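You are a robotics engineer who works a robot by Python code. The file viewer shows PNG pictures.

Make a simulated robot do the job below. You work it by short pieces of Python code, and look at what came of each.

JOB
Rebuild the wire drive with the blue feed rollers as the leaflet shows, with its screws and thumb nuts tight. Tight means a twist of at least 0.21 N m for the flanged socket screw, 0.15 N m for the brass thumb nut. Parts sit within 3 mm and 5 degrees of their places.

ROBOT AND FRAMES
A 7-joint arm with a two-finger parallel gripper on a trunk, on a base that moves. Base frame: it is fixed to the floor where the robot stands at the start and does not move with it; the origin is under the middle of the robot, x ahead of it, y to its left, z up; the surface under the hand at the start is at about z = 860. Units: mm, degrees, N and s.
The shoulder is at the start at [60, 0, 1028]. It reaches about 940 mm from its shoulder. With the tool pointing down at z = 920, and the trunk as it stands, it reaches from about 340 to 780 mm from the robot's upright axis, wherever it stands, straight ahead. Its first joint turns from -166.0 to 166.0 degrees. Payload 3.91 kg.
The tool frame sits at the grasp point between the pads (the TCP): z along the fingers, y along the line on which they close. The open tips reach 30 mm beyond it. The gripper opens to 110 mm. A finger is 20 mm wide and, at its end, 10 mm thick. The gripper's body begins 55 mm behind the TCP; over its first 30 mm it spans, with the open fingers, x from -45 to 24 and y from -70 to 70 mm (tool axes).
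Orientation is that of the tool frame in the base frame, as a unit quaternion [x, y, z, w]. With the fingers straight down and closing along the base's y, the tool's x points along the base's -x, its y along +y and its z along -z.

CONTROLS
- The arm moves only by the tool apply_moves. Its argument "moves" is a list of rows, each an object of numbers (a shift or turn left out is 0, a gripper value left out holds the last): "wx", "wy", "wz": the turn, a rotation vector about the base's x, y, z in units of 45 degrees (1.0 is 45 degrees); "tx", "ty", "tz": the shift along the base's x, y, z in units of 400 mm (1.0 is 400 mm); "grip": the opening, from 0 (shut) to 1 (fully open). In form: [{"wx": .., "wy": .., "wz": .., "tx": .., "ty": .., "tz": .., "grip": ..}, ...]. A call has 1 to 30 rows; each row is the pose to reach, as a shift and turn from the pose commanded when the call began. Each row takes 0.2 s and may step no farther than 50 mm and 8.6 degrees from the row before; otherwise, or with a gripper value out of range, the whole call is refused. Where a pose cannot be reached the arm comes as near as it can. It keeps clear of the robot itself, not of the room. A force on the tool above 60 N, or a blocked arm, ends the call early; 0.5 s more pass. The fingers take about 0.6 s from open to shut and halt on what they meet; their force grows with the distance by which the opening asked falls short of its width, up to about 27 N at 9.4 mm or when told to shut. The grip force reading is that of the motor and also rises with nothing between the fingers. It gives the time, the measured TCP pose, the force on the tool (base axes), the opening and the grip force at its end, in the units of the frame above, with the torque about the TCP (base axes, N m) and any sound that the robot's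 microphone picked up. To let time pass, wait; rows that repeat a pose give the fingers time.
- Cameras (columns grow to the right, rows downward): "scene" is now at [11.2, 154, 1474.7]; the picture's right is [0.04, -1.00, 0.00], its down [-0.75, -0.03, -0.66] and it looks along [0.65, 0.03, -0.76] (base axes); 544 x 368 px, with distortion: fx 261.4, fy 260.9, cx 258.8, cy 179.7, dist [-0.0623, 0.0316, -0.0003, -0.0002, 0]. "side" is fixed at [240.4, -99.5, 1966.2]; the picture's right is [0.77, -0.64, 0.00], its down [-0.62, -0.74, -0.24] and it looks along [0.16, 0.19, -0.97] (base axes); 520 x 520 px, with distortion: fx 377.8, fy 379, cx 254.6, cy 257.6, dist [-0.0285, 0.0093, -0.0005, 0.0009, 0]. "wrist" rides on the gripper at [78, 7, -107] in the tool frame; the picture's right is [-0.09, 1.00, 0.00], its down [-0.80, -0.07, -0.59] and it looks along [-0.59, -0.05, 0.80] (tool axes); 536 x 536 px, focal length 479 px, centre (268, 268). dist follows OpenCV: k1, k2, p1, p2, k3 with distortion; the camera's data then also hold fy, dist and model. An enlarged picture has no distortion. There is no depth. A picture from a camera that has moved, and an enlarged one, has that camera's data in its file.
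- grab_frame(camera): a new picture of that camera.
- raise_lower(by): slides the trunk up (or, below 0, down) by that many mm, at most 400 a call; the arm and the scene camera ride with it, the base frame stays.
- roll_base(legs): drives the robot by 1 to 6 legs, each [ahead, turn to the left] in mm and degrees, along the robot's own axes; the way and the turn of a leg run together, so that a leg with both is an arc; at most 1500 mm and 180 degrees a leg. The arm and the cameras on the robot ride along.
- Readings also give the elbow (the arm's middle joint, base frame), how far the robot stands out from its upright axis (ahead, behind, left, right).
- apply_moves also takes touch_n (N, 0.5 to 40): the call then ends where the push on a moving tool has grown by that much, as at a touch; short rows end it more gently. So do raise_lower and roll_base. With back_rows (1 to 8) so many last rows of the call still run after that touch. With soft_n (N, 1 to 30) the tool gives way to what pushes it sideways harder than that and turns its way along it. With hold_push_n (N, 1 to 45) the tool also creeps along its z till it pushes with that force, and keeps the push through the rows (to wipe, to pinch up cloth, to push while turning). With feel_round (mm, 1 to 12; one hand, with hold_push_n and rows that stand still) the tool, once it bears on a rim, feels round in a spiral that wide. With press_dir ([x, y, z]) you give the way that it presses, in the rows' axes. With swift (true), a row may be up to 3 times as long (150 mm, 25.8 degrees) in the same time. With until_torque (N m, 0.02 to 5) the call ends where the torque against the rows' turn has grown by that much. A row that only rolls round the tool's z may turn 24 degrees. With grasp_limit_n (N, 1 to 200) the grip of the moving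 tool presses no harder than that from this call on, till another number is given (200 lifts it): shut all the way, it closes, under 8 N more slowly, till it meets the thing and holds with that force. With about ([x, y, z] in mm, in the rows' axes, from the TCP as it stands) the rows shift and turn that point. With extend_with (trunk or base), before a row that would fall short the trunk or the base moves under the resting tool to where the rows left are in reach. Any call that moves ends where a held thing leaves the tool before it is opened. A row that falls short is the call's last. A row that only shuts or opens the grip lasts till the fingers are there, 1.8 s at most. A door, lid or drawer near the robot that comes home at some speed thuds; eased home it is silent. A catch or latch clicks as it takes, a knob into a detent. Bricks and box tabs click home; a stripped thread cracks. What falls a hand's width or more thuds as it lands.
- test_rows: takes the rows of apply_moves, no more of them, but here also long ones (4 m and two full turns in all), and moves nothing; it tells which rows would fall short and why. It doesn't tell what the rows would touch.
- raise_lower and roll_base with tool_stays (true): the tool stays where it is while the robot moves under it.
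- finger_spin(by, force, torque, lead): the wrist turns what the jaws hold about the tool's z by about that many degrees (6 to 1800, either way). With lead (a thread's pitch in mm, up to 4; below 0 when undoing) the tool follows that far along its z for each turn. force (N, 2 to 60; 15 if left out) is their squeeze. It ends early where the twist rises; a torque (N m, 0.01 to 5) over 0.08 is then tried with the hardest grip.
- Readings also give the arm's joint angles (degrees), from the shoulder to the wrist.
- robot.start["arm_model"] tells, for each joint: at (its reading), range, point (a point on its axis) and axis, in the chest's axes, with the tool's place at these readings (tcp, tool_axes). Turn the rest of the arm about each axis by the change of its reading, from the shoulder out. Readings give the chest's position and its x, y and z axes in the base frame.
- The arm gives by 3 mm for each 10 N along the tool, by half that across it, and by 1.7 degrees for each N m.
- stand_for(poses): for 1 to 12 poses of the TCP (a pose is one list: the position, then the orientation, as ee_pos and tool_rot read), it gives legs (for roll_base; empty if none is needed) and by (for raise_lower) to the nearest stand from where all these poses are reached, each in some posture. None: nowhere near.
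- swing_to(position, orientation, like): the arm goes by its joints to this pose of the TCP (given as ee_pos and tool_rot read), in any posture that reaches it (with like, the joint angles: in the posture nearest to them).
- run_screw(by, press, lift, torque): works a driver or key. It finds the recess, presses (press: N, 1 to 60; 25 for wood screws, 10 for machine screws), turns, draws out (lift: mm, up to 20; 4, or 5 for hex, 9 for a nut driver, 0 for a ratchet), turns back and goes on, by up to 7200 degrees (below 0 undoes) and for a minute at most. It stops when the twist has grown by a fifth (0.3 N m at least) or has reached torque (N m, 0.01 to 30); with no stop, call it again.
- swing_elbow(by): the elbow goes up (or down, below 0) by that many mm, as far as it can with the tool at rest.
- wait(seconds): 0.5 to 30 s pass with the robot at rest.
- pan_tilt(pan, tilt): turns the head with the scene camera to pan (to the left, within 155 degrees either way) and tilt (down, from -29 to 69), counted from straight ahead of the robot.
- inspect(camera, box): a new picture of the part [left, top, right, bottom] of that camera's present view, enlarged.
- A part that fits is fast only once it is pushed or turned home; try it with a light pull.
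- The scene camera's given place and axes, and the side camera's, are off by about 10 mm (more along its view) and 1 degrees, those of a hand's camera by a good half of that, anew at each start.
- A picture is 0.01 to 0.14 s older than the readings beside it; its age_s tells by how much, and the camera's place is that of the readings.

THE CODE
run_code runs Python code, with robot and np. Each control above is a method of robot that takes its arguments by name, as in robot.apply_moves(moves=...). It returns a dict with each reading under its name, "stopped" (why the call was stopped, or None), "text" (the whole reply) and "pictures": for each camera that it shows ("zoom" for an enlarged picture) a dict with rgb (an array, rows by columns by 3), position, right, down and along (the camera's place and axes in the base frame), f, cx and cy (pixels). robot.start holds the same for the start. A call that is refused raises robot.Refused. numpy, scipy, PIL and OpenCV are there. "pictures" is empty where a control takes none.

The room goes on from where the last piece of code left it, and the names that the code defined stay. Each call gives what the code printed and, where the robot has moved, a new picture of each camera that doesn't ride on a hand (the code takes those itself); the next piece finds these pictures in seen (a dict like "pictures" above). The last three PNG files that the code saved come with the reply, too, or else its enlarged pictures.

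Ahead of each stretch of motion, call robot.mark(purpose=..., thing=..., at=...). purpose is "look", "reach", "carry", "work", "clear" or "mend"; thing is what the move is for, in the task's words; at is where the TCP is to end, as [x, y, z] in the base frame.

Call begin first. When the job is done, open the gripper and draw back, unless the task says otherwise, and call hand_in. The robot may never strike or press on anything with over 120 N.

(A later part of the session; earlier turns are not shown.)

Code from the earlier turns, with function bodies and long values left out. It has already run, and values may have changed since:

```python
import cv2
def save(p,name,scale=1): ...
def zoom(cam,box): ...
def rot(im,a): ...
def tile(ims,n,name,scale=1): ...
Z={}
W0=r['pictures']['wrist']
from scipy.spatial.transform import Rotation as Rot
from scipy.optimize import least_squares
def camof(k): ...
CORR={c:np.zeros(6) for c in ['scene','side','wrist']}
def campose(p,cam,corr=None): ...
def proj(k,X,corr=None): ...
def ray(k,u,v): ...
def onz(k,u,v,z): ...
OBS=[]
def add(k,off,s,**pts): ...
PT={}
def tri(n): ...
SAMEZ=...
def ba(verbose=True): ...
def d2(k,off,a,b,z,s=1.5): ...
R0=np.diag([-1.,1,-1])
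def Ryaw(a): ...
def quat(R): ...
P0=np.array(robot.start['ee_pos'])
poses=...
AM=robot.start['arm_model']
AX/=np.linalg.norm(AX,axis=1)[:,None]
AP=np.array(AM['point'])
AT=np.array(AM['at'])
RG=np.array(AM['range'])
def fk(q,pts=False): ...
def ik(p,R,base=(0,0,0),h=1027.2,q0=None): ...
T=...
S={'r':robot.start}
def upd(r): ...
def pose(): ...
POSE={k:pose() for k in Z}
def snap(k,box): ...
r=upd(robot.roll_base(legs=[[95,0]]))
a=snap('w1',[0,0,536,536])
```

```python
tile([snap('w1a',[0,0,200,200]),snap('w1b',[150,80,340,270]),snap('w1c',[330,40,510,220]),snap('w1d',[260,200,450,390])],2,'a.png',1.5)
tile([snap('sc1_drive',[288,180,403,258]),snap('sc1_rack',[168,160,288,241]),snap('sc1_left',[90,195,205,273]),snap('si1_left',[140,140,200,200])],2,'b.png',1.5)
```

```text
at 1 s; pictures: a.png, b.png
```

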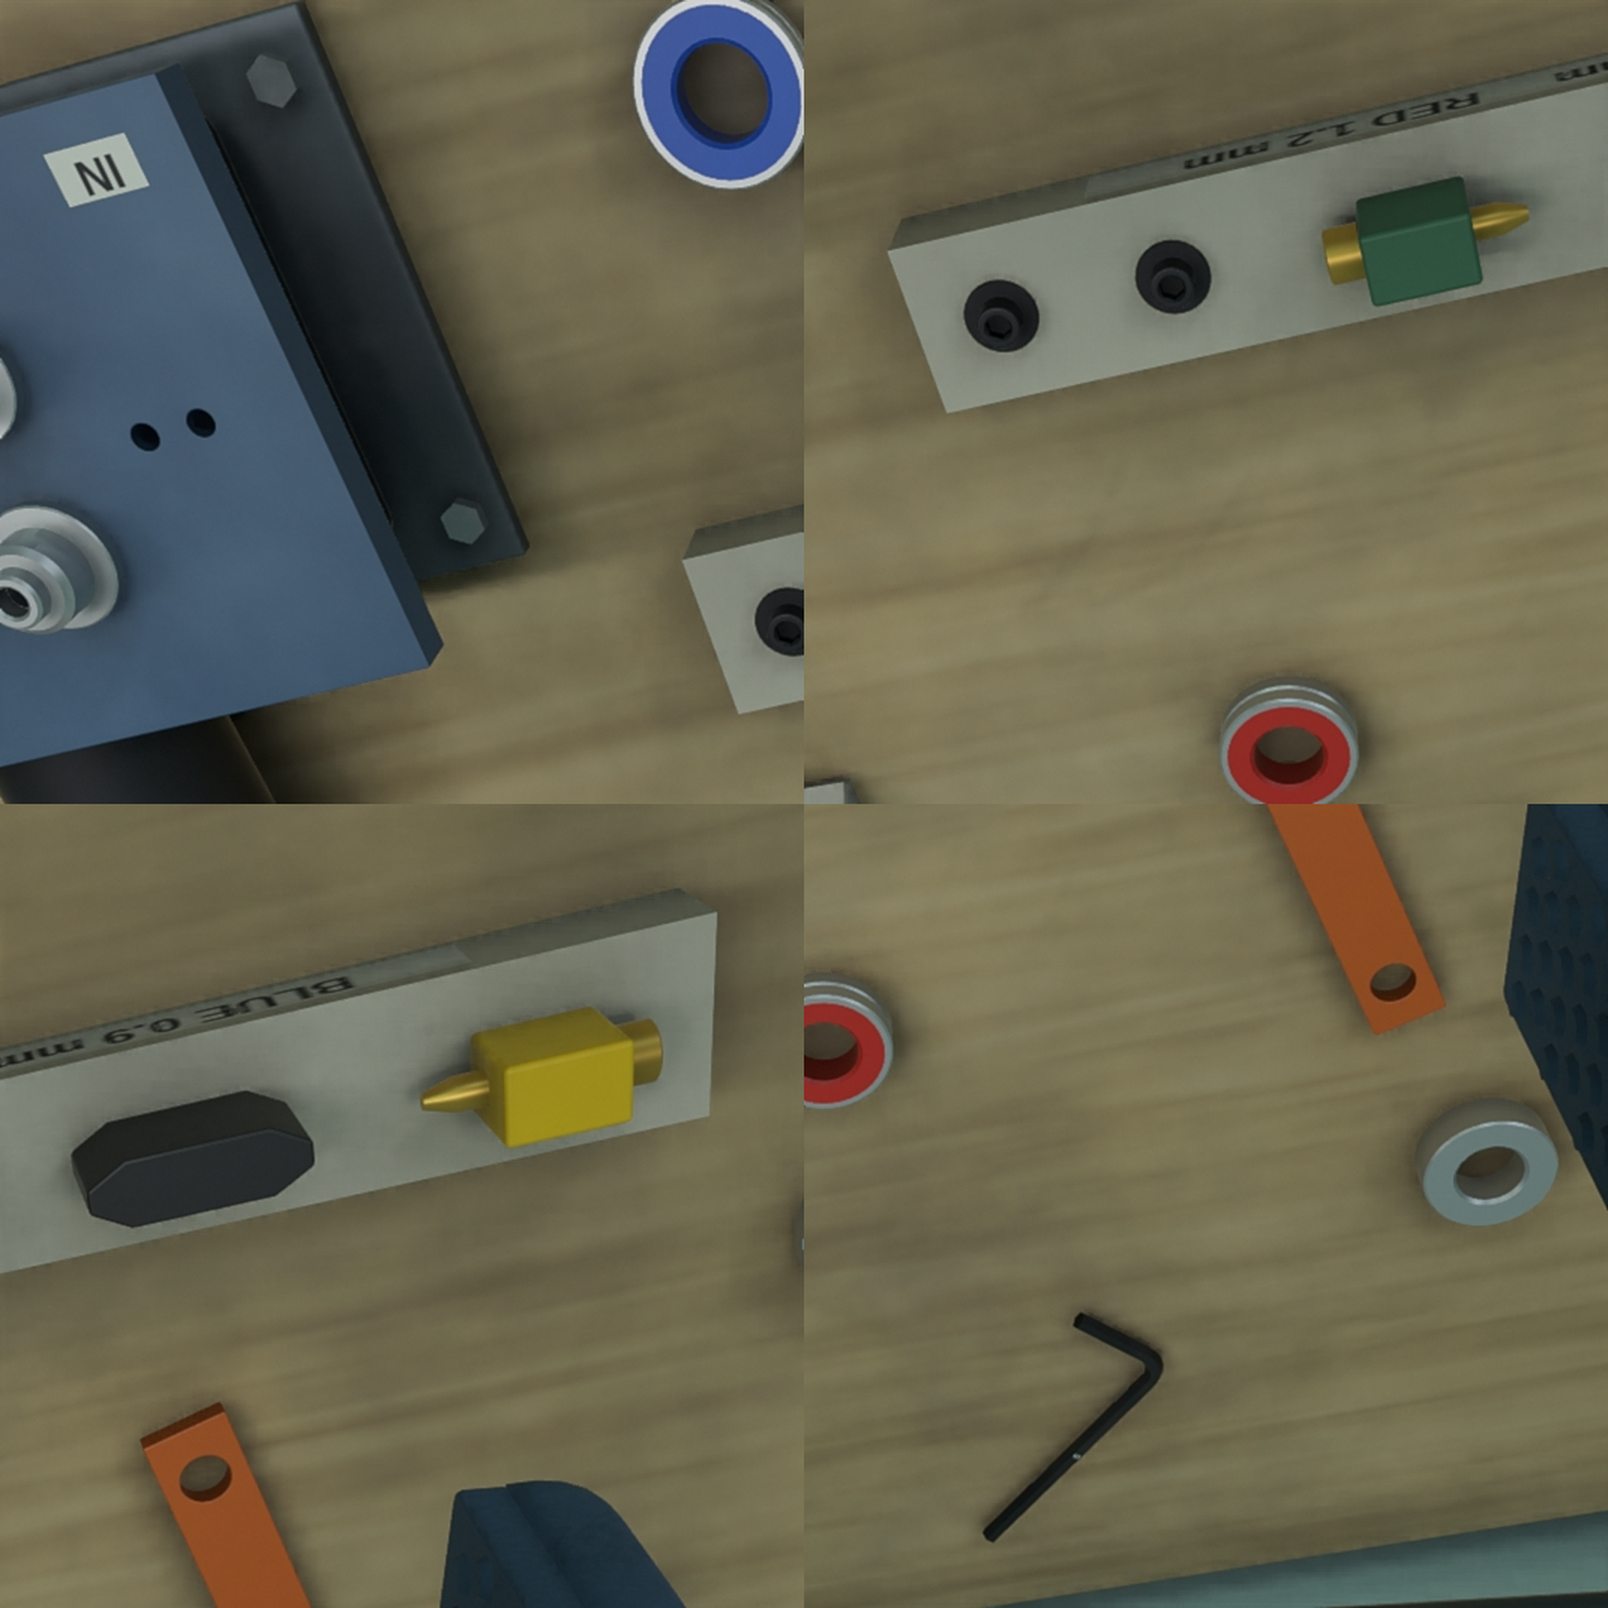

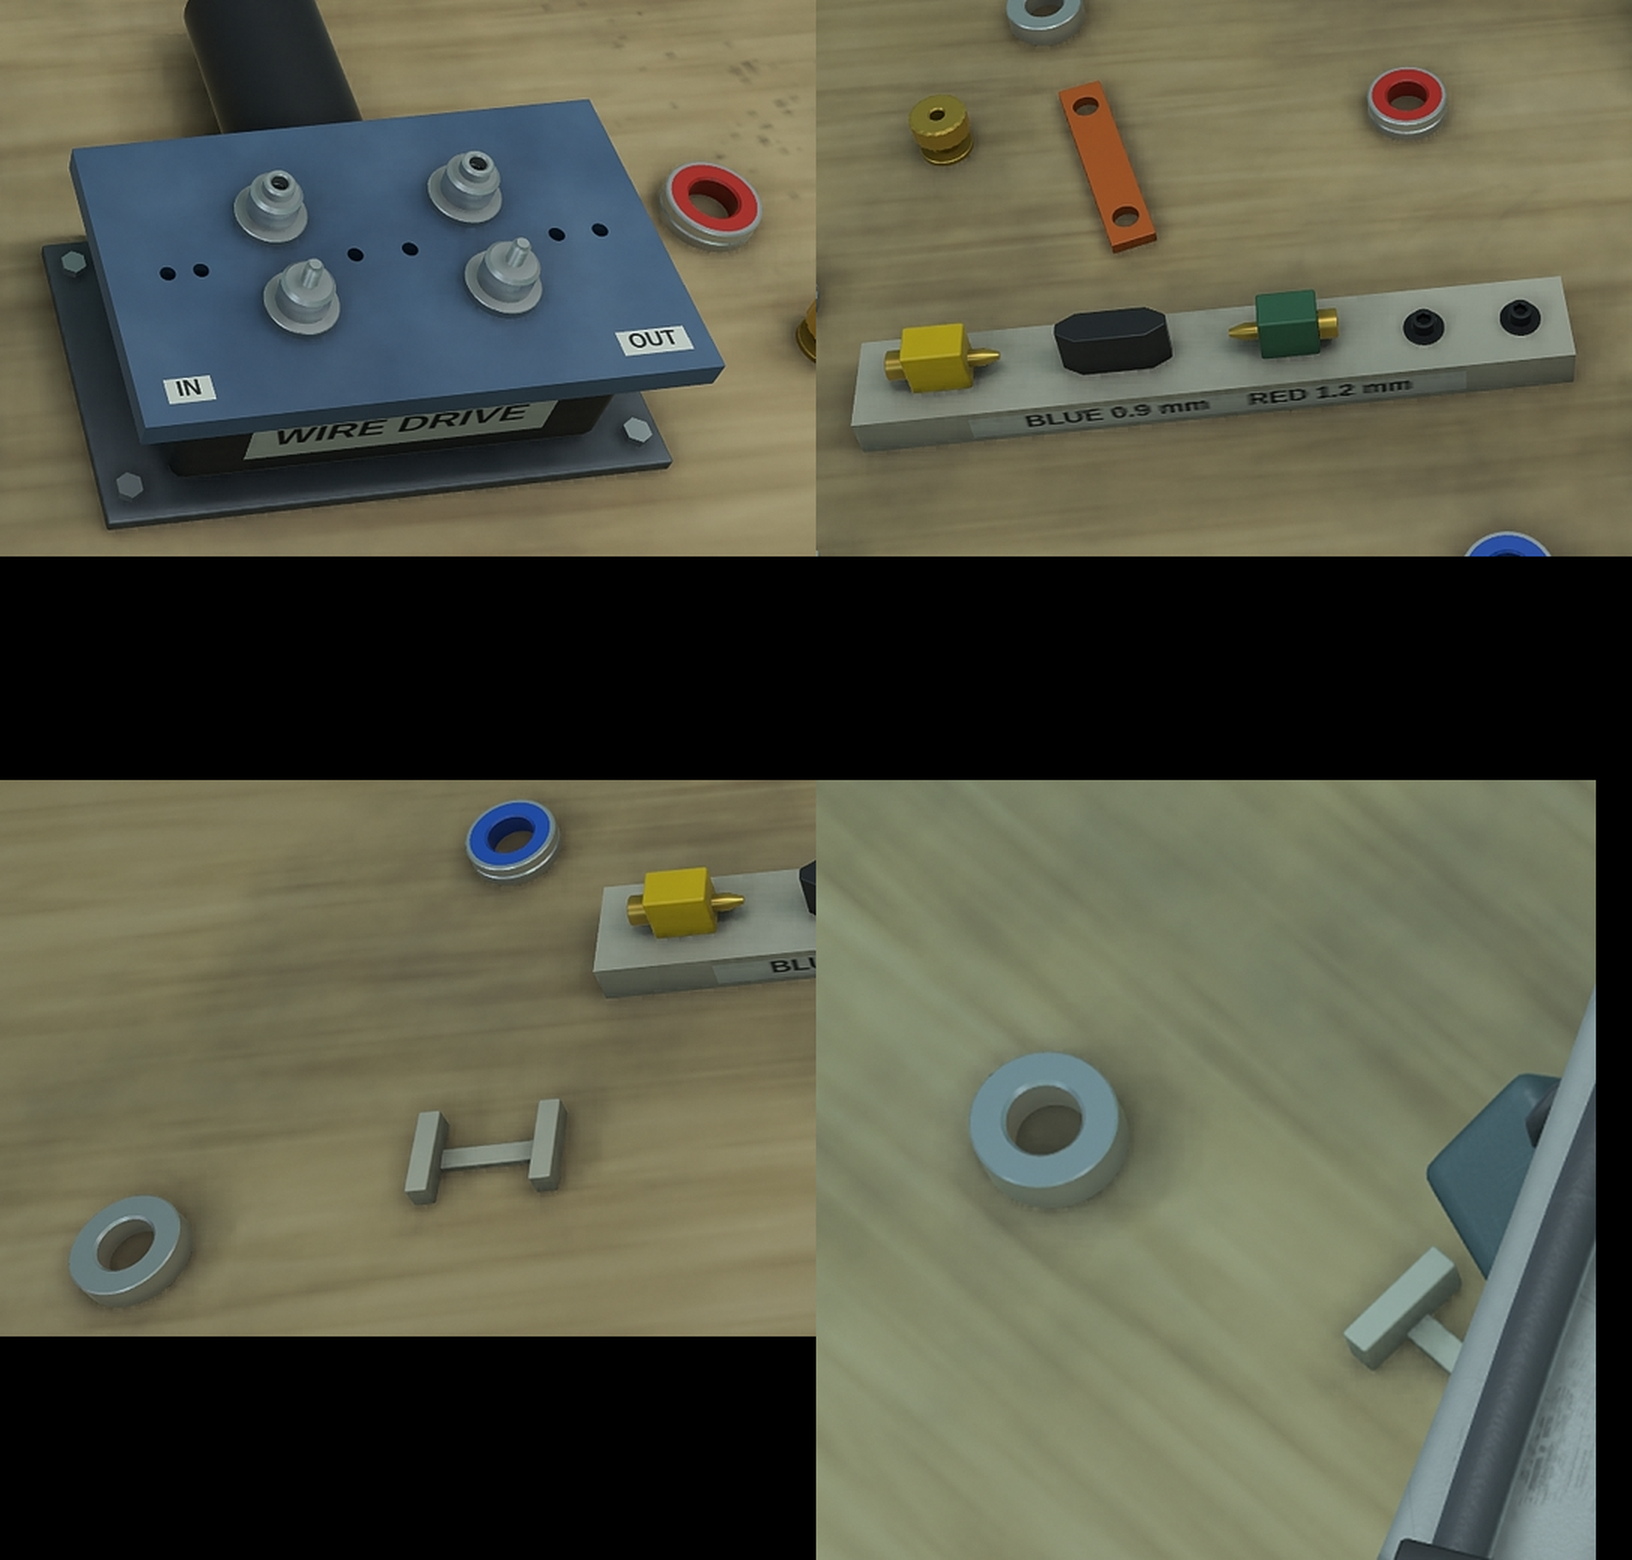

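```python
add('w1a',(0,0),1.5,cFL=(156,75),cBL=(429,666),h1=(201,422.5),h2=(145.5,437),pBL=(13,602),bFL=(270,82),bBL=(462,522),rFR=(683,561),rBR=(739,714),blue1=(721,94))
add('w1b',(804,0),1.5,rFR=(888,251),rBR=(947,412),s2=(998,326),s1=(1173,286),red1=(1289,756))
add('w1c',(0,804),1.5,rFL=(717,912),rBL=(709,1115),barN=(206,1478))
add('w1d',(804,804),1.5,barF=(1393,982),grey2=(1491,1173))
add('sc1_drive',(0,0),1.5,cBL=(72,150),cBR=(590,99),cFR=(725,367),cFL=(144,430),h1=(167.5,273.5),h2=(201,270.5),h3=(355.5,255),h4=(410,249),h5=(556.5,234.5),h6=(599.5,230),pBL=(279.5,183),pBR=(478.5,163),pFL=(314.5,264),pFR=(521.5,243),bFL=(129.5,484.5),bBL=(73,262),red2=(713,200))
add('sc1_rack',(816,0),1.5,rBL=(861,342),rFL=(851,425),rBR=(1562,276),rFR=(1576,354),barN=(1126,216),barF=(1086,106),red1=(1408,97),nut1=(937,114),s1=(1424.5,320),s2=(1521.5,311))
add('sc1_left',(0,780),1.5,blue2=(512,835),grey1=(126,1244))
add('si1_left',(816,780),1.5,grey1=(1044,1120))
for k in ['w0','w1']:
    p,R=POSE[k]; print(k,R.T@(Z[k]['position']-p),Z[k]['position'])
print(Z['sc_drive']['position'],Z['sc1_drive']['position'])
TOBS=[('w0L',(1,-1),299/1.5,(882-804)/1.5,110),('w0L',(-1,-1),361/1.5,(1056-804)/1.5,110),('w0R',(1,1),(1239-816)/1.5,(873-804)/1.5,110),('w0R',(-1,1),(1215-816)/1.5,(1056-804)/1.5,110)]
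def rawR(p):
    R=np.array([p['right'],p['down'],p['along']]).T;U,_,Vt=np.linalg.svd(R);return U@Vt
MNT={'t':np.array([78.1,6.8,-107.1]),'R':R0.T@rawR(W0)}
def toolpose(k):
    R=rawR(Z[k])@MNT['R'].T; return Z[k]['position']-R@MNT['t'],R
EX={'fw':9.5,'fz':30.}
ZPRI={}
DS={}
def stn(k): return (camof(k),)+tuple(np.round(Z[k]['position'],1))
def ba(verbose=True,sig=0.4):
    names=sorted({o[1] for o in OBS}); cams=list(CORR)
    for n in names:
        if n not in PT:
            os_=[o for o in OBS if o[1]==n]
            PT[n]=tri(n) if len(os_)>1 else onz(os_[0][0],os_[0][2],os_[0][3],872)
    byk={}
    for k,n,u,v in OBS: byk.setdefault(k,[]).append((names.index(n),u,v))
    sts=sorted({stn(k) for k in byk if camof(k)!='side'}); N=len(names)
    x0=np.concatenate([CORR[c] for c in cams]+[PT[n] for n in names]+[[EX['fw'],EX['fz']]]+[np.zeros(3*len(sts))])
    def f(x,lab=None):
        corr={c:x[6*i:6*i+6] for i,c in enumerate(cams)}; P=x[18:18+3*N].reshape(-1,3); fw,fz=x[18+3*N:20+3*N]; D=x[20+3*N:].reshape(-1,3); r=[]
        for k,l in byk.items():
            l=np.array(l); d=D[sts.index(stn(k))] if camof(k)!='side' else 0
            X=P[l[:,0].astype(int)]
            sg=np.hypot(0.6,0.05*Z[k]['f']/np.linalg.norm(X.mean(0)-Z[k]['position']))
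            e=(proj(k,X-d,corr)-l[:,1:])/sg; r.append(e.ravel())
            if lab is not None:
                for j in range(len(l)):
                    if np.abs(e[j]).max()>3: print('  res',k,names[int(l[j,0])],e[j]*sg)
        for k,(sx,sy),u,v,w in TOBS:
            p,R=toolpose(k); r.append((proj(k,p+R@np.array([sx*fw,sy*w/2,fz]),corr)-[u,v])/3)
        r.append([(fw-10)/1,(fz-30)/0.7]); r.append(D.ravel()/sig)
        for c in cams: r.append(corr[c]/(np.array([7,7,12,.7,.7,.7])*(0.6 if c=='wrist' else 1)))
        for g in SAMEZ:
            z=np.array([P[names.index(n),2] for n in g if n in names]); r.append((z-z.mean())/0.1)
        for n,(z,s_) in ZPRI.items(): r.append([(P[names.index(n),2]-z)/s_])
        return np.concatenate(r)
    s=least_squares(f,x0,loss='soft_l1',f_scale=2,x_scale='jac')
    for i,c in enumerate(cams): CORR[c]=s.x[6*i:6*i+6]
    for i,n in enumerate(names): PT[n]=s.x[18+3*i:21+3*i]
    EX['fw'],EX['fz']=s.x[18+3*N:20+3*N]
    for i,st in enumerate(sts): DS[st]=s.x[20+3*N+3*i:23+3*N+3*i]
    f(s.x,1); print(CORR,EX,np.sqrt(np.mean(s.fun**2)))
    print('station offsets',s.x[20+3*N:].reshape(-1,3).round(2).tolist())
    if verbose:
        print({n:PT[n].round(1).tolist() for n in names})
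ba()
```

```text
w0 [  78.3    5.4 -107.4] [ 275.6  217.5 1316.1]
w1 [  79.1    6.7 -107.3] [ 371.   217.8 1316.3]
[  11.2  154.  1474.7] [ 106.7  154.1 1474.6]
  res si_drive cFL [ 0.09 -2.64]
{'scene': array([ 2.04, -6.59,  4.43,  0.51, -0.26,  0.78]), 'side': array([ 0.93, -1.2 , -5.49,  0.23, -0.02, -0.32]), 'wrist': array([ 2.86, -5.93,  1.59,  0.44,  0.37,  0.01])} {'fw': np.float64(9.343476372730883), 'fz': np.float64(29.95253654849504)} 0.6002512113528778
station offsets [[-0.25, 0.02, -0.09], [0.27, -0.02, 0.1], [0.27, 0.33, 0.12], [-0.3, -0.32, -0.14]]
{'bBL': [516.7, 64.7, 865.7], 'bFL': [421.7, 50.2, 865.0], 'barF': [672.5, 345.4, 860.1], 'barN': [606.1, 316.4, 860.1], 'blue1': [431.8, 143.3, 866.1], 'blue2': [556.4, 461.9, 866.1], 'cBL': [526.2, 70.7, 927.2], 'cBR': [555.5, -128.5, 927.2], 'cFL': [411.1, 54.0, 927.1], 'cFR': [440.0, -145.2, 927.2], 'grey1': [372.5, 548.7, 866.1], 'grey2': [735.7, 376.1, 866.1], 'h1': [471.9, 40.4, 927.2], 'h2': [473.7, 28.4, 927.2], 'h3': [481.9, -27.4, 927.2], 'h4': [484.9, -47.3, 927.2], 'h5': [492.8, -101.1, 927.2], 'h6': [495.2, -117.1, 927.2], 'nut1': [650.3, 408.1, 877.3], 'nut2': [494.2, -227.5, 877.3], 'pBL': [496.9, 1.6, 949.3], 'pBR': [507.7, -70.6, 949.3], 'pFL': [459.0, -4.1, 955.0], 'pFR': [469.4, -75.7, 955.0], 'rBL': [524.7, 411.8, 874.6], 'rBR': [566.8, 122.4, 874.6], 'rFL': [485.0, 406.0, 874.6], 'rFR': [527.1, 116.7, 874.6], 'red1': [677.5, 193.0, 866.1], 'red2': [554.3, -197.2, 866.1], 's1': [538.1, 179.4, 881.7], 's2': [544.0, 139.3, 881.7]}
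at 1 s; pictures: none, as the robot has not moved
```

```python
from scipy.spatial.transform import Slerp
from scipy.ndimage import gaussian_filter1d
def here():
    Z['wnow']=robot.grab_frame(camera='wrist')['pictures']['wrist']; return toolpose('wnow')
CMD={}
CMD['p'],CMD['R']=here(); CMD['R']=R0.copy(); CMD['g']=110.
def yawof(R): return np.degrees(np.arctan2(-R[1,0],-R[0,0]))
def brief(r):
    p,R=here()
    print('t',r['t'],'stop',r['stopped'],'| pos',p,'read',r['ee_pos'],'cmd',CMD['p'],'yaw %.2f'%yawof(R),'tilt',np.degrees(R[:2,2]),'F',r['wrist_force'],'T',r['ft_torque'],'w',r['width'],'gf',r['gripper_force'])
    known=('t:','ee_pos','tool_rot','wrist_force:','ft_torque:','width','gripper_force','joint angles','elbow','trunk travel','robot x','stands out','chest','head pan')
    for l in r['text'].split('\n'):
        if not l.startswith(known): print('   >>',l)
def row(p,R,g=None):
    d=(np.asarray(p,float)-CMD['p'])/400; w=np.degrees(Rot.from_matrix(R@CMD['R'].T).as_rotvec())/45
    o=dict(tx=d[0],ty=d[1],tz=d[2],wx=w[0],wy=w[1],wz=w[2])
    if g is not None: o['grip']=min(1,max(0,g/110))
    return {k:float(v) for k,v in o.items()}
def curve(pts,rad):
    pts=[np.array(p,float) for p in pts]; out=[pts[0]]
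    for i in range(1,len(pts)-1):
        a,b,c=pts[i-1:i+2]; la,lc=np.linalg.norm(a-b),np.linalg.norm(c-b)
        A=b+(a-b)/la*min(rad,la*0.5); C=b+(c-b)/lc*min(rad,lc*0.5)
        for t in np.linspace(0,1,20): out.append((1-t)**2*A+2*t*(1-t)*b+t*t*C)
    out.append(pts[-1]); out=np.array(out); s=np.r_[0,np.cumsum(np.linalg.norm(np.diff(out,axis=0),axis=1))]
    return out,s
def plan(wps,R=None,g=None,vmax=42,acc=11,rad=60,rspan=(0,1),gspan=(0,.7),hold=0):
    R=CMD['R'] if R is None else R
    C,s=curve([CMD['p']]+list(wps),rad); L=max(s[-1],1e-6)
    sl=Slerp([0,1],Rot.from_matrix([CMD['R'],R]))
    for n in range(1,31):
        v=np.array([min(acc*(i+.7),acc*(n-i-.5),vmax) for i in range(n)])
        if v.sum()<L: continue
        u=np.cumsum(v)/v.sum(); fr=np.clip((u-rspan[0])/(rspan[1]-rspan[0]),0,1)
        ang=np.degrees(Rot.from_matrix(R@CMD['R'].T).magnitude())
        if np.max(np.diff(np.r_[0,fr]))*ang<=8.4: break
    else: raise ValueError('too long')
    out=[]
    for ui,fi in zip(u,fr):
        p=np.array([np.interp(ui*L,s,C[:,j]) for j in range(3)])
        gg=None if (g is None or ui<gspan[0]) else g
        out.append((p,sl(min(1,fi)).as_matrix(),gg))
    return out+[out[-1]]*hold
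def run(seq,quiet=False,**kw):
    r=upd(robot.apply_moves(moves=[row(*s) for s in seq],**kw))
    CMD['p'],CMD['R']=np.array(seq[-1][0],float),seq[-1][1]
    if r['stopped'] or 'hold_push_n' in kw or 'soft_n' in kw: CMD['p']=here()[0]
    if not quiet: brief(r)
    return r
def go(wps,R=None,g=None,kw={},**k): return run(plan(wps,R,g,**k),**kw)
def mark(p,t,at): robot.mark(purpose=p,thing=t,at=[round(float(v),1) for v in at])
YAW=8.35
g1=PT['grey1']
mark('reach','grey pressure roller',[g1[0],g1[1],890])
go([[g1[0]+5,g1[1]-20,1040],[g1[0],g1[1],945]],Ryaw(YAW),56,rad=120,hold=1)
save(snap('w2',[0,0,536,536]),'a.png',1.5); save(snap('w2a',[170,60,370,260]),'b.png',1.5)
```

```text
t 4.7 stop None | pos [372.27 548.74 943.45] read [372.1, 548.3, 945.0] cmd [372.55 548.69 945.  ] yaw 8.35 tilt [-0.1  -0.14] F [-0.1, -0.3, 0.6] T [-0.02, 0.03, -0.04] w 55.6 gf 0.1
   >> joints allow a turn about the tool's z of: [150.0, -270.0]
at 5 s; pictures: scene, side, a.png, b.png
```

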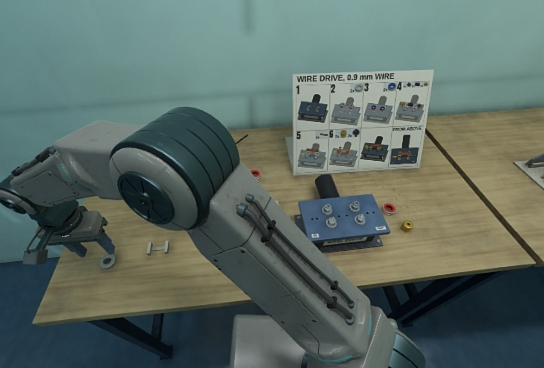

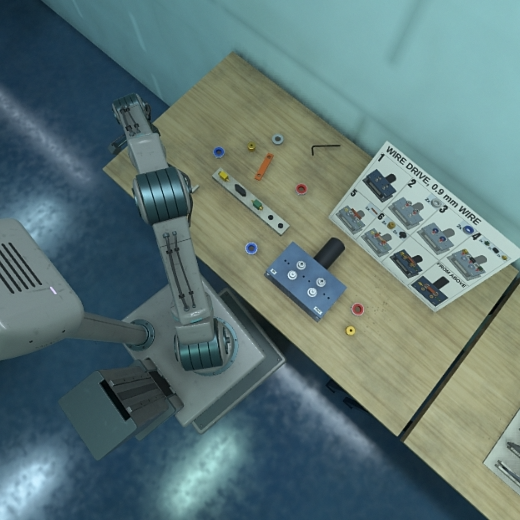

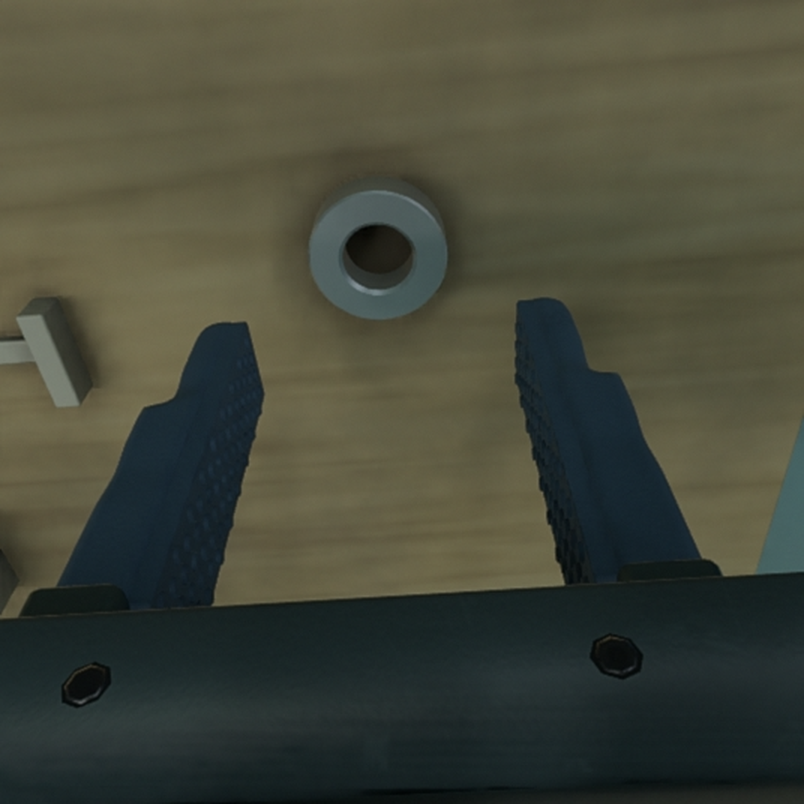

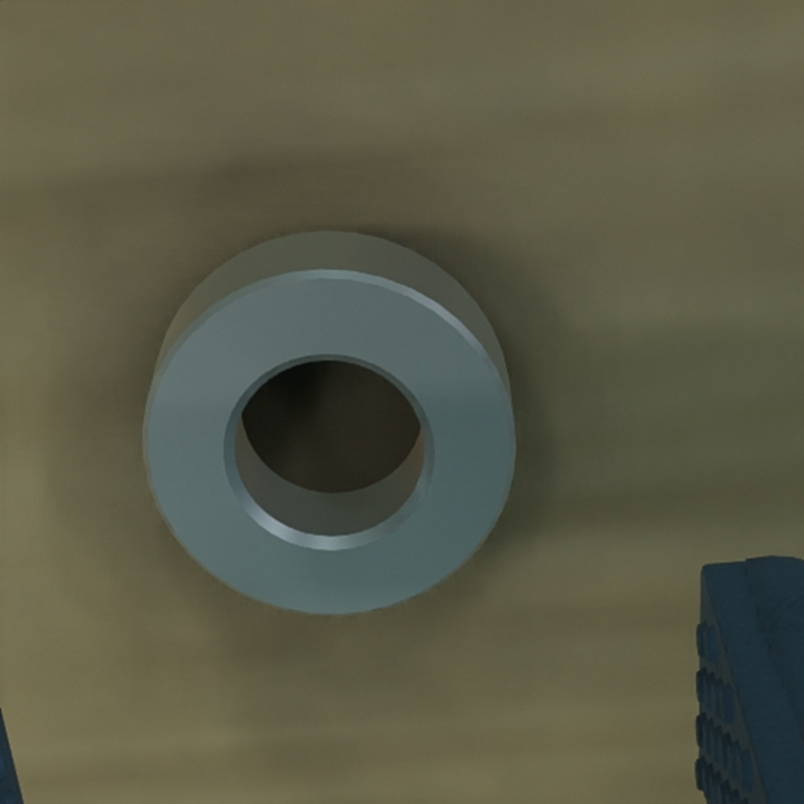

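```python
from scipy.ndimage import map_coordinates, gaussian_filter
def samp(k,uv,sg=1.0):
    im=gaussian_filter(Z[k]['rgb'].astype(float),(sg,sg,0))
    return np.stack([map_coordinates(im[...,c],[uv[...,1]-.5,uv[...,0]-.5],order=1,mode='nearest') for c in range(3)],-1)
DRAW={}
def fitc(k,c,r,tol=1.0,angs=None,fixr=False,it=3,sign=0):
    c=np.array(c,float); a=np.radians(np.arange(0,360,4) if angs is None else np.array(angs)); e=np.stack([np.cos(a),np.sin(a),0*a],1)
    for i in range(it):
        rr=np.linspace(r-tol,r+tol,61); X=c+e[:,None,:]*rr[None,:,None]
        gr=np.gradient(gaussian_filter1d(samp(k,proj(k,X)),1.5,axis=1),axis=1)
        g=np.linalg.norm(gr,axis=2) if sign==0 else sign*gr.sum(2)
        j=g.argmax(1); E=X[np.arange(len(a)),j]; ok=(j>1)&(j<59)
        s=least_squares(lambda x:np.linalg.norm(E[ok,:2]-x[:2],axis=1)-(r if fixr else x[2]),[c[0],c[1],r],loss='cauchy',f_scale=0.08)
        c[:2]=s.x[:2]; r=r if fixr else s.x[2]; tol=max(0.4,tol*0.6)
    DRAW.setdefault(k,[]).append((c.copy(),r))
    return c,round(float(r),2),round(float(np.mean(np.abs(s.fun)<0.12)*ok.mean()),2)
def show(k,circ=None,pts=(),s=1.5):
    im=cv2.resize(Z[k]['rgb'],None,fx=s,fy=s,interpolation=cv2.INTER_CUBIC)
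    for c,r in (DRAW.get(k,[]) if circ is None else circ):
        a=np.radians(np.arange(0,360,8))
        for u,v in proj(k,np.array(c)+r*np.stack([np.cos(a),np.sin(a),0*a],1)): cv2.circle(im,(int(u*s),int(v*s)),1,(255,0,255),-1)
    for X in pts:
        u,v=proj(k,X); cv2.drawMarker(im,(int(u*s),int(v*s)),(255,0,0),cv2.MARKER_CROSS,9,1)
    return im
def addc(k,n,c):
    global OBS
    OBS[:]=[o for o in OBS if not(o[0]==k and o[1]==n)]; OBS.append((k,n,*proj(k,c)))
c0=onz('w2a',329/1.5,452/1.5,866.1); print(c0)
c,r,q=fitc('w2a',c0,10.2,.6); print(c,r,q); print(fitc('w2a',c,17.7,.5))
addc('w2a','grey1',c)
snap('w2f',[150,170,370,390])
ba()
save(show('w2a'),'a.png'); save(show('w2f'),'b.png')
```

```text
[372.91 545.93 866.1 ]
[372.78 545.98 866.1 ] 9.55 0.96
(array([373.33, 545.98, 866.1 ]), 18.27, 0.67)
  res si_drive cFL [ 0.03 -2.72]
{'scene': array([ 1.93, -6.87,  5.85,  0.52, -0.24,  0.71]), 'side': array([-0.45, -2.72, -2.6 ,  0.16,  0.03, -0.39]), 'wrist': array([ 3.04, -5.96,  1.6 ,  0.42,  0.31, -0.07])} {'fw': np.float64(9.343046286917373), 'fz': np.float64(29.942401114274592)} 0.6039075997290952
station offsets [[-0.04, -0.01, -0.08], [0.06, 0.0, 0.09], [0.44, 0.22, 0.11], [0.05, 0.14, 0.02], [-0.56, -0.38, -0.15]]
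{'bBL': [515.9, 64.9, 868.0], 'bFL': [421.3, 50.5, 867.3], 'barF': [670.7, 344.3, 862.2], 'barN': [604.6, 315.4, 862.2], 'blue1': [431.3, 143.1, 868.3], 'blue2': [554.9, 460.0, 868.3], 'cBL': [525.3, 70.9, 929.1], 'cBR': [554.8, -127.4, 929.2], 'cFL': [410.8, 54.2, 929.1], 'cFR': [439.8, -144.0, 929.2], 'grey1': [371.8, 546.1, 868.3], 'grey2': [733.4, 374.9, 868.3], 'h1': [471.4, 40.7, 929.2], 'h2': [473.1, 28.8, 929.2], 'h3': [481.3, -26.7, 929.2], 'h4': [484.4, -46.6, 929.2], 'h5': [492.3, -100.2, 929.1], 'h6': [494.7, -116.1, 929.1], 'nut1': [648.2, 406.6, 879.5], 'nut2': [493.9, -226.1, 879.5], 'pBL': [496.3, 2.1, 951.2], 'pBR': [507.1, -69.7, 951.2], 'pFL': [458.5, -3.5, 956.9], 'pFR': [468.9, -74.8, 956.9], 'rBL': [523.5, 410.3, 876.7], 'rBR': [565.8, 122.4, 876.7], 'rFL': [484.0, 404.5, 876.7], 'rFR': [526.3, 116.7, 876.7], 'red1': [675.8, 192.7, 868.3], 'red2': [553.7, -195.9, 868.3], 's1': [537.1, 179.1, 883.7], 's2': [543.1, 139.2, 883.7]}
at 5 s; pictures: a.png, b.png
```

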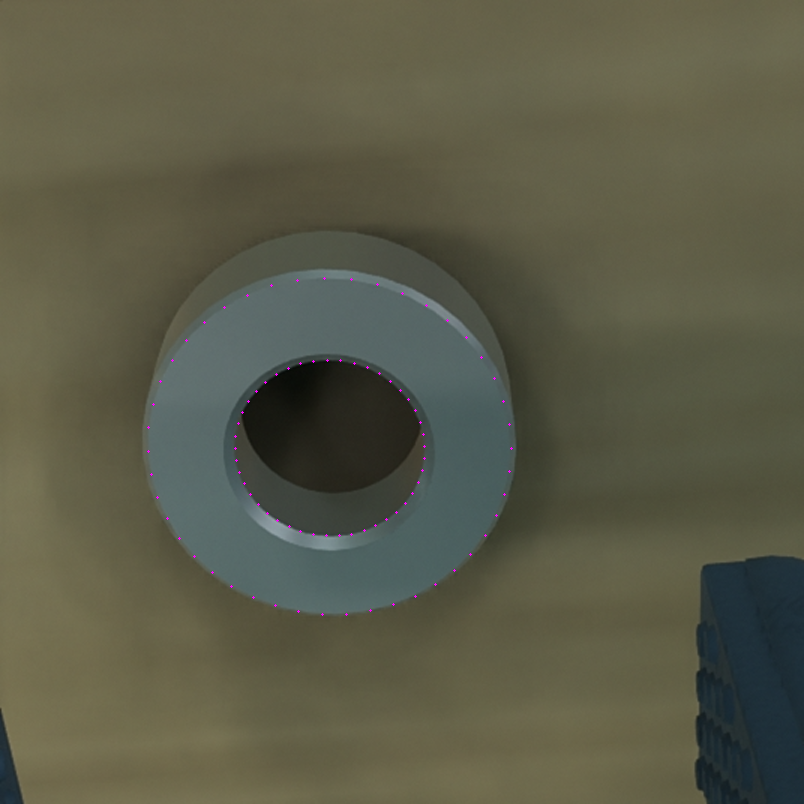

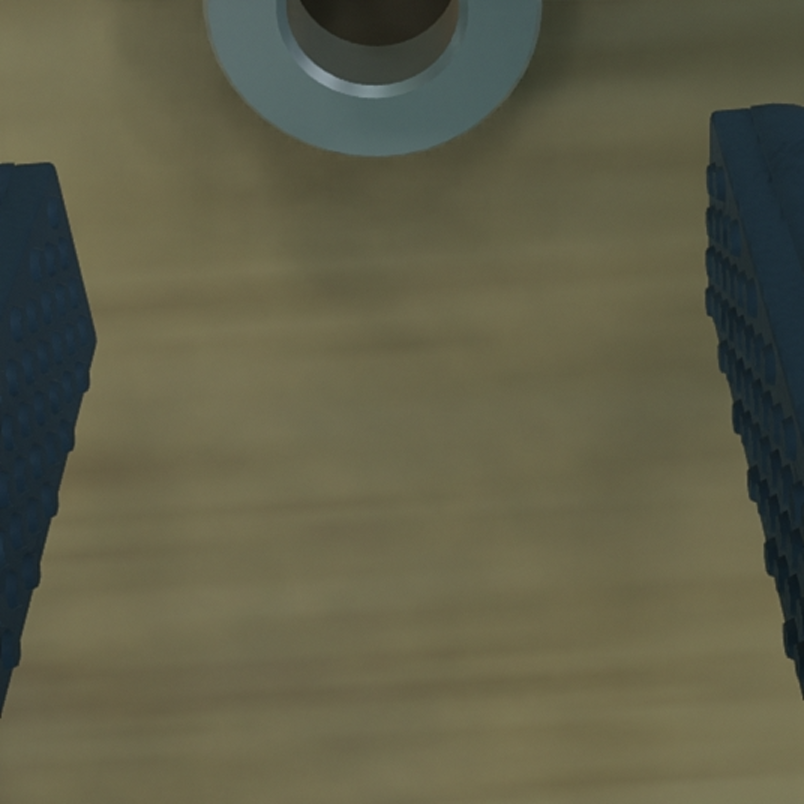

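```python
import inspect as _i
EX['fb']=0.6
def ba(verbose=True,sig=0.25):
    names=sorted({o[1] for o in OBS}); cams=list(CORR)
    for n in names:
        if n not in PT:
            os_=[o for o in OBS if o[1]==n]
            PT[n]=tri(n) if len(os_)>1 else onz(os_[0][0],os_[0][2],os_[0][3],872)
    byk={}
    for k,n,u,v in OBS: byk.setdefault(k,[]).append((names.index(n),u,v))
    sts=sorted({stn(k) for k in byk if camof(k)!='side'}); N=len(names)
    x0=np.concatenate([CORR[c] for c in cams]+[PT[n] for n in names]+[[EX['fw'],EX['fz'],EX['fb']]]+[np.zeros(3*len(sts))])
    RR={k:rawR(Z[k]) for k in set(byk)|{t[0] for t in TOBS}}; TP={t[0]:toolpose(t[0]) for t in TOBS}; SI={k:(sts.index(stn(k)) if camof(k)!='side' else None) for k in byk}
    byk={k:np.array(l) for k,l in byk.items()}
    def f(x,lab=None):
        corr={c:x[6*i:6*i+6] for i,c in enumerate(cams)}; cR={c:Rot.from_rotvec(np.radians(corr[c][3:])).as_matrix() for c in cams}
        def pj(k,X):
            p=Z[k];c=camof(k);q=(X-p['position']-RR[k]@corr[c][:3])@(RR[k]@cR[c]);return q[...,:2]/q[...,2:]*p['f']+[p['cx'],p['cy']]
        P=x[18:18+3*N].reshape(-1,3); fw,fz,fb=x[18+3*N:21+3*N]; D=x[21+3*N:].reshape(-1,3); r=[]
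        for k,l in byk.items():
            d=D[SI[k]] if SI[k] is not None else 0
            X=P[l[:,0].astype(int)]
            sg=np.hypot(0.6,0.07*Z[k]['f']/np.linalg.norm(X.mean(0)-Z[k]['position']))
            e=(pj(k,X-d)-l[:,1:])/sg; r.append(e.ravel())
            if lab is not None:
                for j in range(len(l)):
                    if np.abs(e[j]).max()>3: print('  res',k,names[int(l[j,0])],e[j]*sg)
        for k,(sx,sy),u,v,w in TOBS:
            p,R=TP[k]; r.append((pj(k,p+R@np.array([sx*fw,sy*(w/2+fb),fz]))-[u,v])/2.5)
        r.append([(fw-10)/1,(fz-30)/0.7,(fb-.6)/.4]); r.append(D.ravel()/sig)
        for c in cams: r.append(corr[c]/(np.array([7,7,12,.7,.7,.7])*(0.6 if c=='wrist' else 1)))
        for g in SAMEZ:
            z=np.array([P[names.index(n),2] for n in g if n in names]); r.append((z-z.mean())/0.1)
        for n,(z,s_) in ZPRI.items(): r.append([(P[names.index(n),2]-z)/s_])
        return np.concatenate(r)
    s=least_squares(f,x0,loss='soft_l1',f_scale=2,x_scale='jac',ftol=1e-6)
    for i,c in enumerate(cams): CORR[c]=s.x[6*i:6*i+6]
    for i,n in enumerate(names): PT[n]=s.x[18+3*i:21+3*i]
    EX['fw'],EX['fz'],EX['fb']=[round(float(v),2) for v in s.x[18+3*N:21+3*N]]
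    for i,st in enumerate(sts): DS[st]=s.x[21+3*N+3*i:24+3*N+3*i]
    f(s.x,1); print(CORR,EX,np.sqrt(np.mean(s.fun**2)))
    print('station offsets max',np.abs(s.x[21+3*N:].reshape(-1,3)).max(0))
    if verbose: print({n:PT[n].round(1).tolist() for n in names})
TOBS+=[('w2f',(1,-1),52/1.5,164/1.5,55.8),('w2f',(-1,-1),97/1.5,340/1.5,55.8),('w2f',(1,1),712/1.5,112/1.5,55.8)]
DRAW.clear()
c,r,q=fitc('w2a',onz('w2a',329/1.5,455/1.5,868.3),18.05,.5); print(c,r,q); addc('w2a','grey1',c)
ba()
g1=PT['grey1']
go([[g1[0]+.2,g1[1],920],[g1[0]+.2,g1[1],894]],hold=1)
save(snap('w3',[150,130,370,350]),'a.png',1.5)
```

```text
[372.35 545.91 868.3 ] 18.06 0.54
  res si_drive cFL [-0.04 -2.75]
{'scene': array([ 1.72, -7.08,  4.09,  0.55, -0.22,  0.72]), 'side': array([-1.87, -2.34, -4.46,  0.17,  0.08, -0.38]), 'wrist': array([ 3.16, -6.02, -0.29,  0.36,  0.28, -0.06])} {'fw': 9.48, 'fz': 29.96, 'fb': 0.71} 0.6115739366915613
station offsets max [0.48 0.37 0.1 ]
{'bBL': [515.2, 64.8, 869.6], 'bFL': [420.6, 50.4, 868.9], 'barF': [670.2, 344.2, 863.9], 'barN': [604.1, 315.3, 863.9], 'blue1': [430.7, 143.1, 870.0], 'blue2': [554.3, 459.9, 870.0], 'cBL': [524.6, 70.9, 930.8], 'cBR': [554.0, -127.5, 930.8], 'cFL': [410.0, 54.2, 930.8], 'cFR': [439.1, -144.1, 930.8], 'grey1': [371.3, 546.0, 870.0], 'grey2': [733.0, 374.8, 870.0], 'h1': [470.6, 40.7, 930.8], 'h2': [472.4, 28.8, 930.8], 'h3': [480.6, -26.8, 930.8], 'h4': [483.7, -46.7, 930.8], 'h5': [491.6, -100.2, 930.8], 'h6': [494.0, -116.2, 930.8], 'nut1': [647.7, 406.5, 881.1], 'nut2': [493.2, -226.2, 881.1], 'pBL': [495.5, 2.1, 952.9], 'pBR': [506.3, -69.8, 952.9], 'pFL': [457.7, -3.6, 958.5], 'pFR': [468.2, -74.8, 958.5], 'rBL': [523.0, 410.2, 878.3], 'rBR': [565.2, 122.3, 878.3], 'rFL': [483.4, 404.4, 878.3], 'rFR': [525.6, 116.6, 878.3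], 'red1': [675.3, 192.6, 870.0], 'red2': [553.0, -196.0, 870.0], 's1': [536.5, 179.0, 885.4], 's2': [542.4, 139.2, 885.4]}
t 6.1 stop None | pos [370.25 546.21 893.03] read [369.1, 546.3, 892.4] cmd [371.47 545.97 894.  ] yaw 8.36 tilt [-0.11 -0.28] F [-0.1, -0.3, 0.1] T [0.01, 0.02, 0.01] w 55.6 gf 0.0
   >> joints allow a turn about the tool's z of: [150.0, -270.0]
at 6 s; pictures: scene, side, a.png
```

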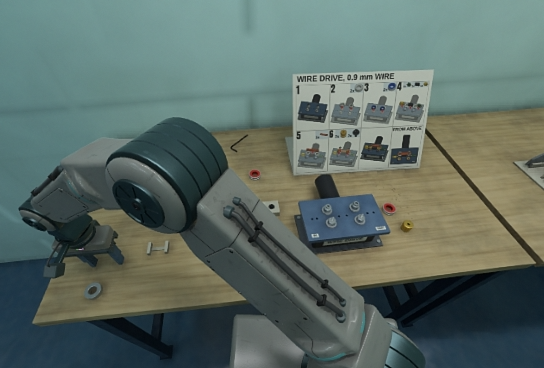

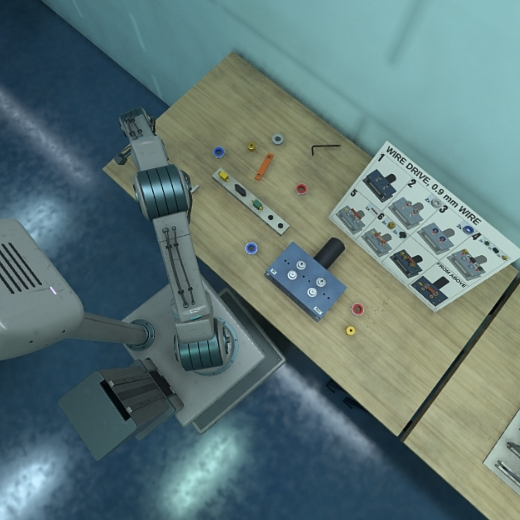

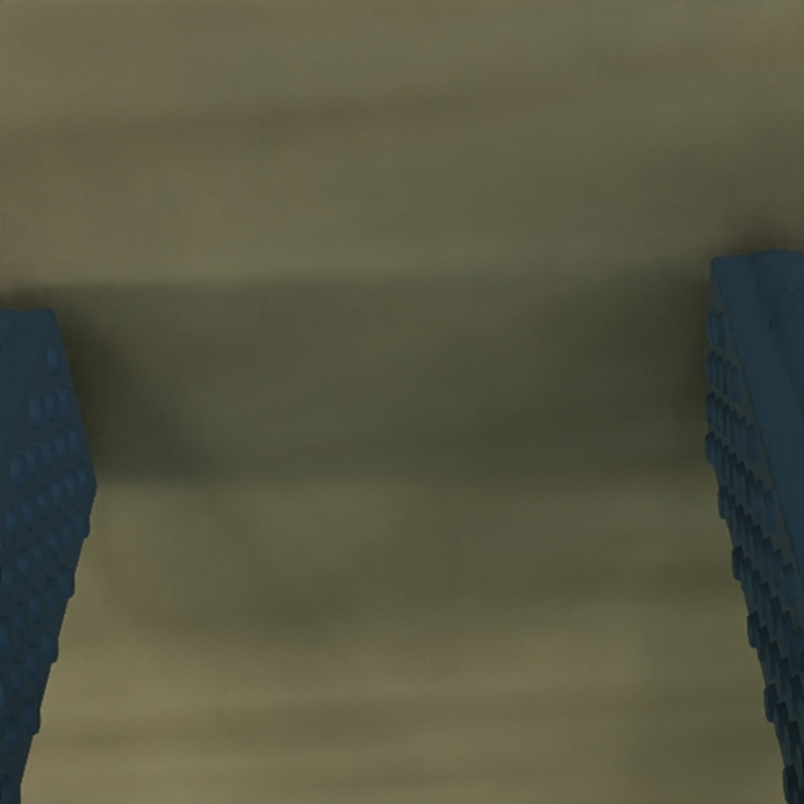

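```python
print(S['r']['text'])
tile([snap('sc3',[60,240,160,308]),snap('si3',[105,140,175,210]),snap('w3b',[0,0,536,536]),snap('si3all',[190,110,420,340])],2,'a.png',1.5)
```

```text
t: 6.1
ee_pos: [369.1, 546.3, 892.4]
tool_rot: [-0.073, 0.997, -0.001, -0.001]
wrist_force: [-0.1, -0.3, 0.1]
ft_torque: [0.01, 0.02, 0.01]
width: 55.6
gripper_force: 0.0
joint angles: [-59.5, 43.8, 13.8, 84.3, -11.8, 53.6, 68.4]
elbow: [292.8, 252.9, 1276.0]
joints allow a turn about the tool's z of: [150.0, -270.0]
trunk travel left (down, up): [-473.0, 137.0]
robot x, y, heading: [95.7, 1.1, 0.0]
stands out: [323.0, 250.0, 606.0, 258.0]
chest position: [95.0, 0.2, 1026.5]
chest axes: [[1.0, 0.0001, 0.0], [-0.0001, 1.0, -0.0003], [0.0, 0.0003, 1.0]]
head pan, tilt: [2.5, 49.0]
at 6 s; pictures: a.png
```

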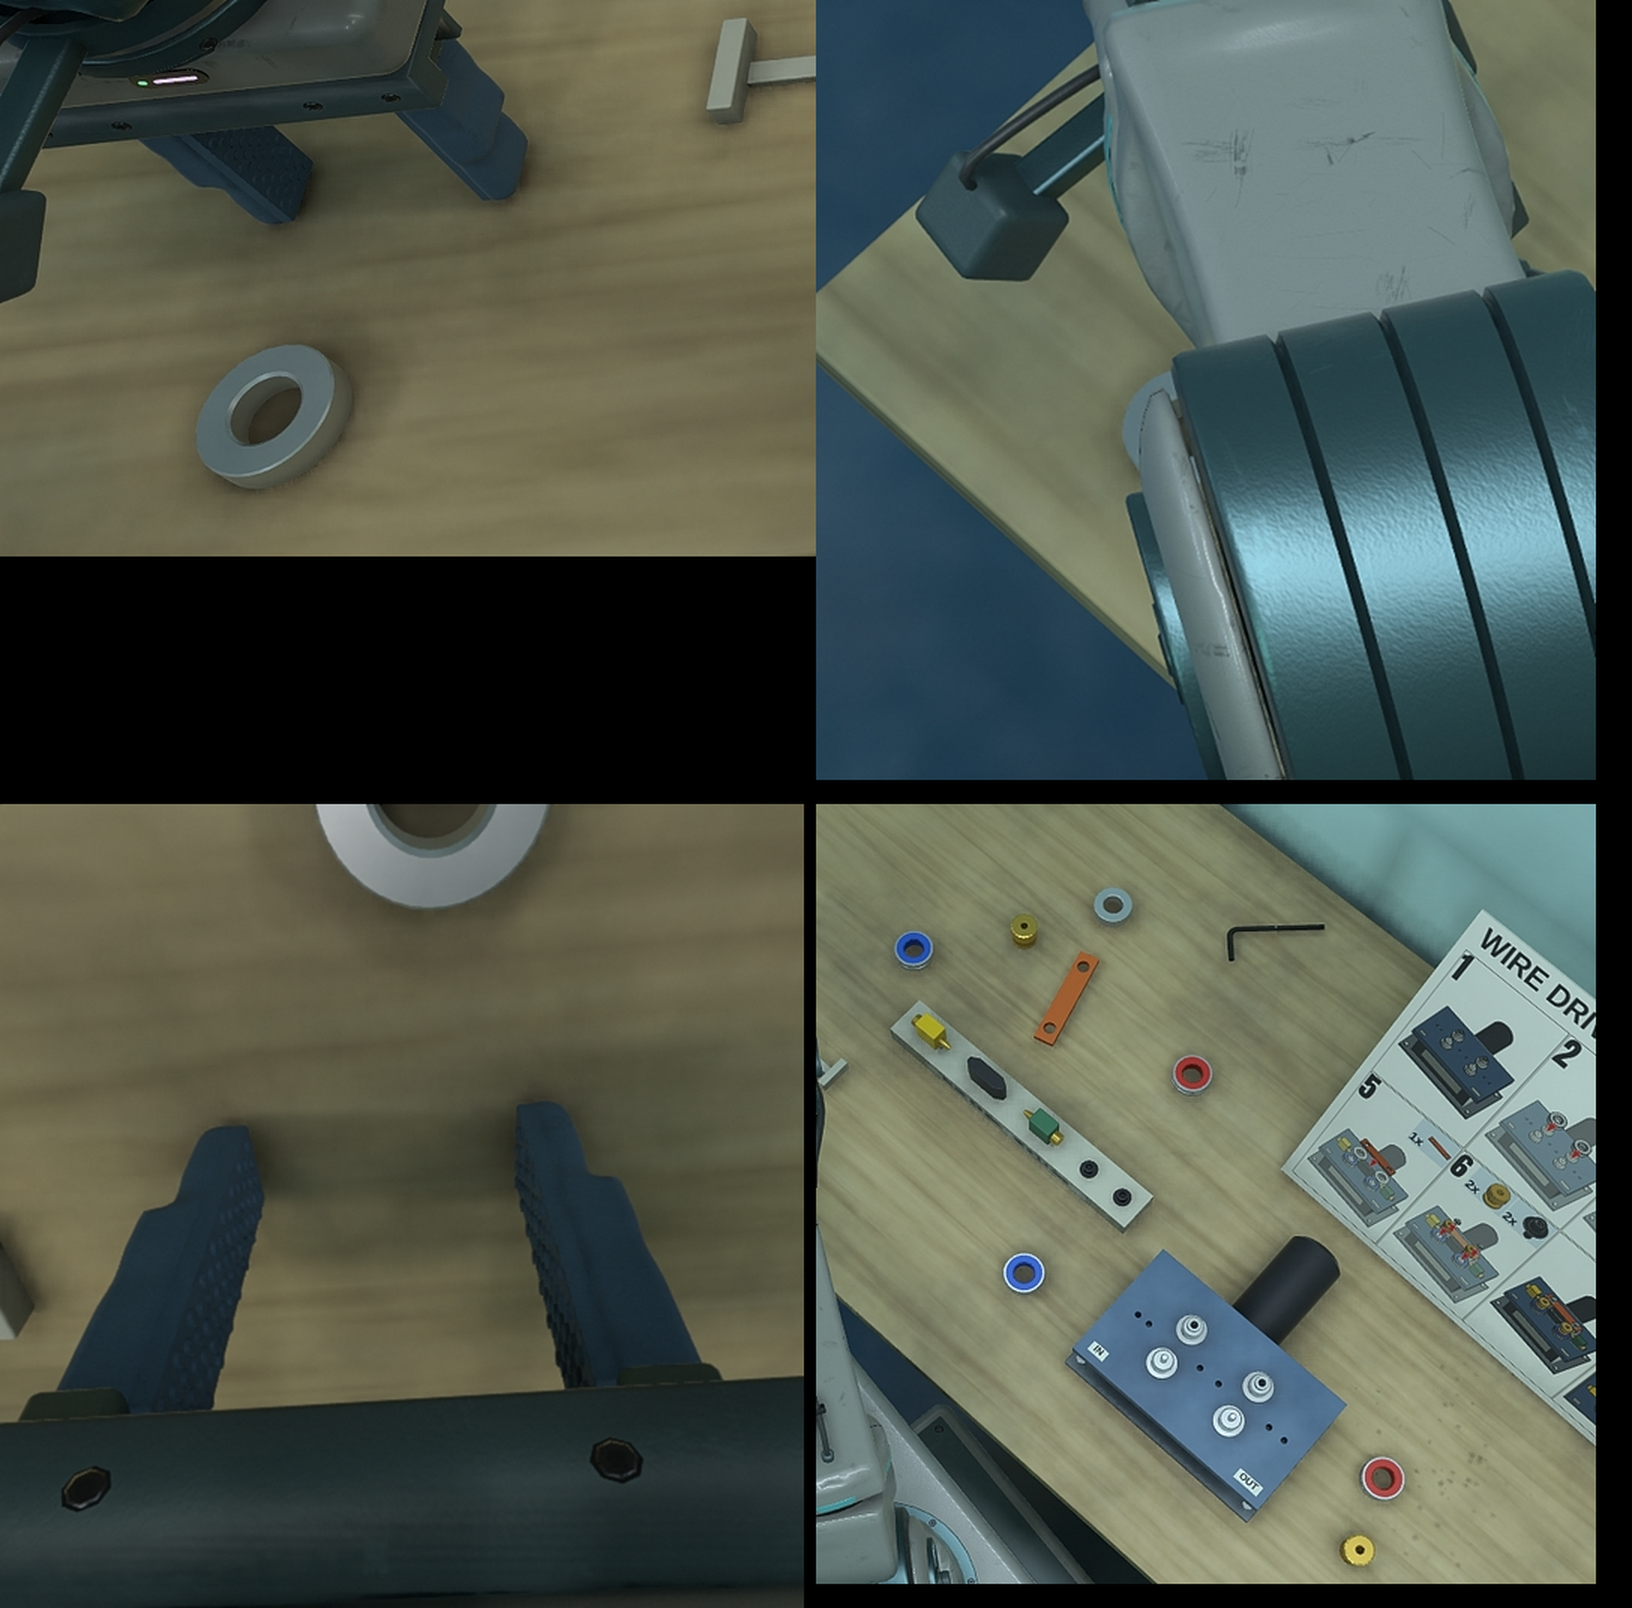

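```python
c0=onz('sc3',266/1.5,409/1.5,870); print(c0)
c,r,q=fitc('w3b',c0,18,2.0,angs=np.arange(-55,70,3)); print(c,r,q)
assert np.linalg.norm(c-c0)<4
mark('mend','grey pressure roller',[c[0],c[1],894])
p=CMD['p']
go([[p[0]-15,p[1],915],[c[0]+5,c[1],915],[c[0]+.5,c[1],894]],hold=1)
save(snap('w4',[150,130,370,350]),'a.png',1.5)
```

```text
[298.05 550.77 870.  ]
[298.75 550.07 870.  ] 18.28 0.98
t 8.0 stop None | pos [298.22 550.38 893.04] read [298.1, 549.6, 892.8] cmd [299.25 550.07 894.  ] yaw 8.31 tilt [-0.18 -0.2 ] F [0.4, -0.7, -0.1] T [0.01, 0.01, 0.03] w 55.6 gf 0.0
   >> joints allow a turn about the tool's z of: [140.0, -280.0]
at 8 s; pictures: scene, side, a.png
```

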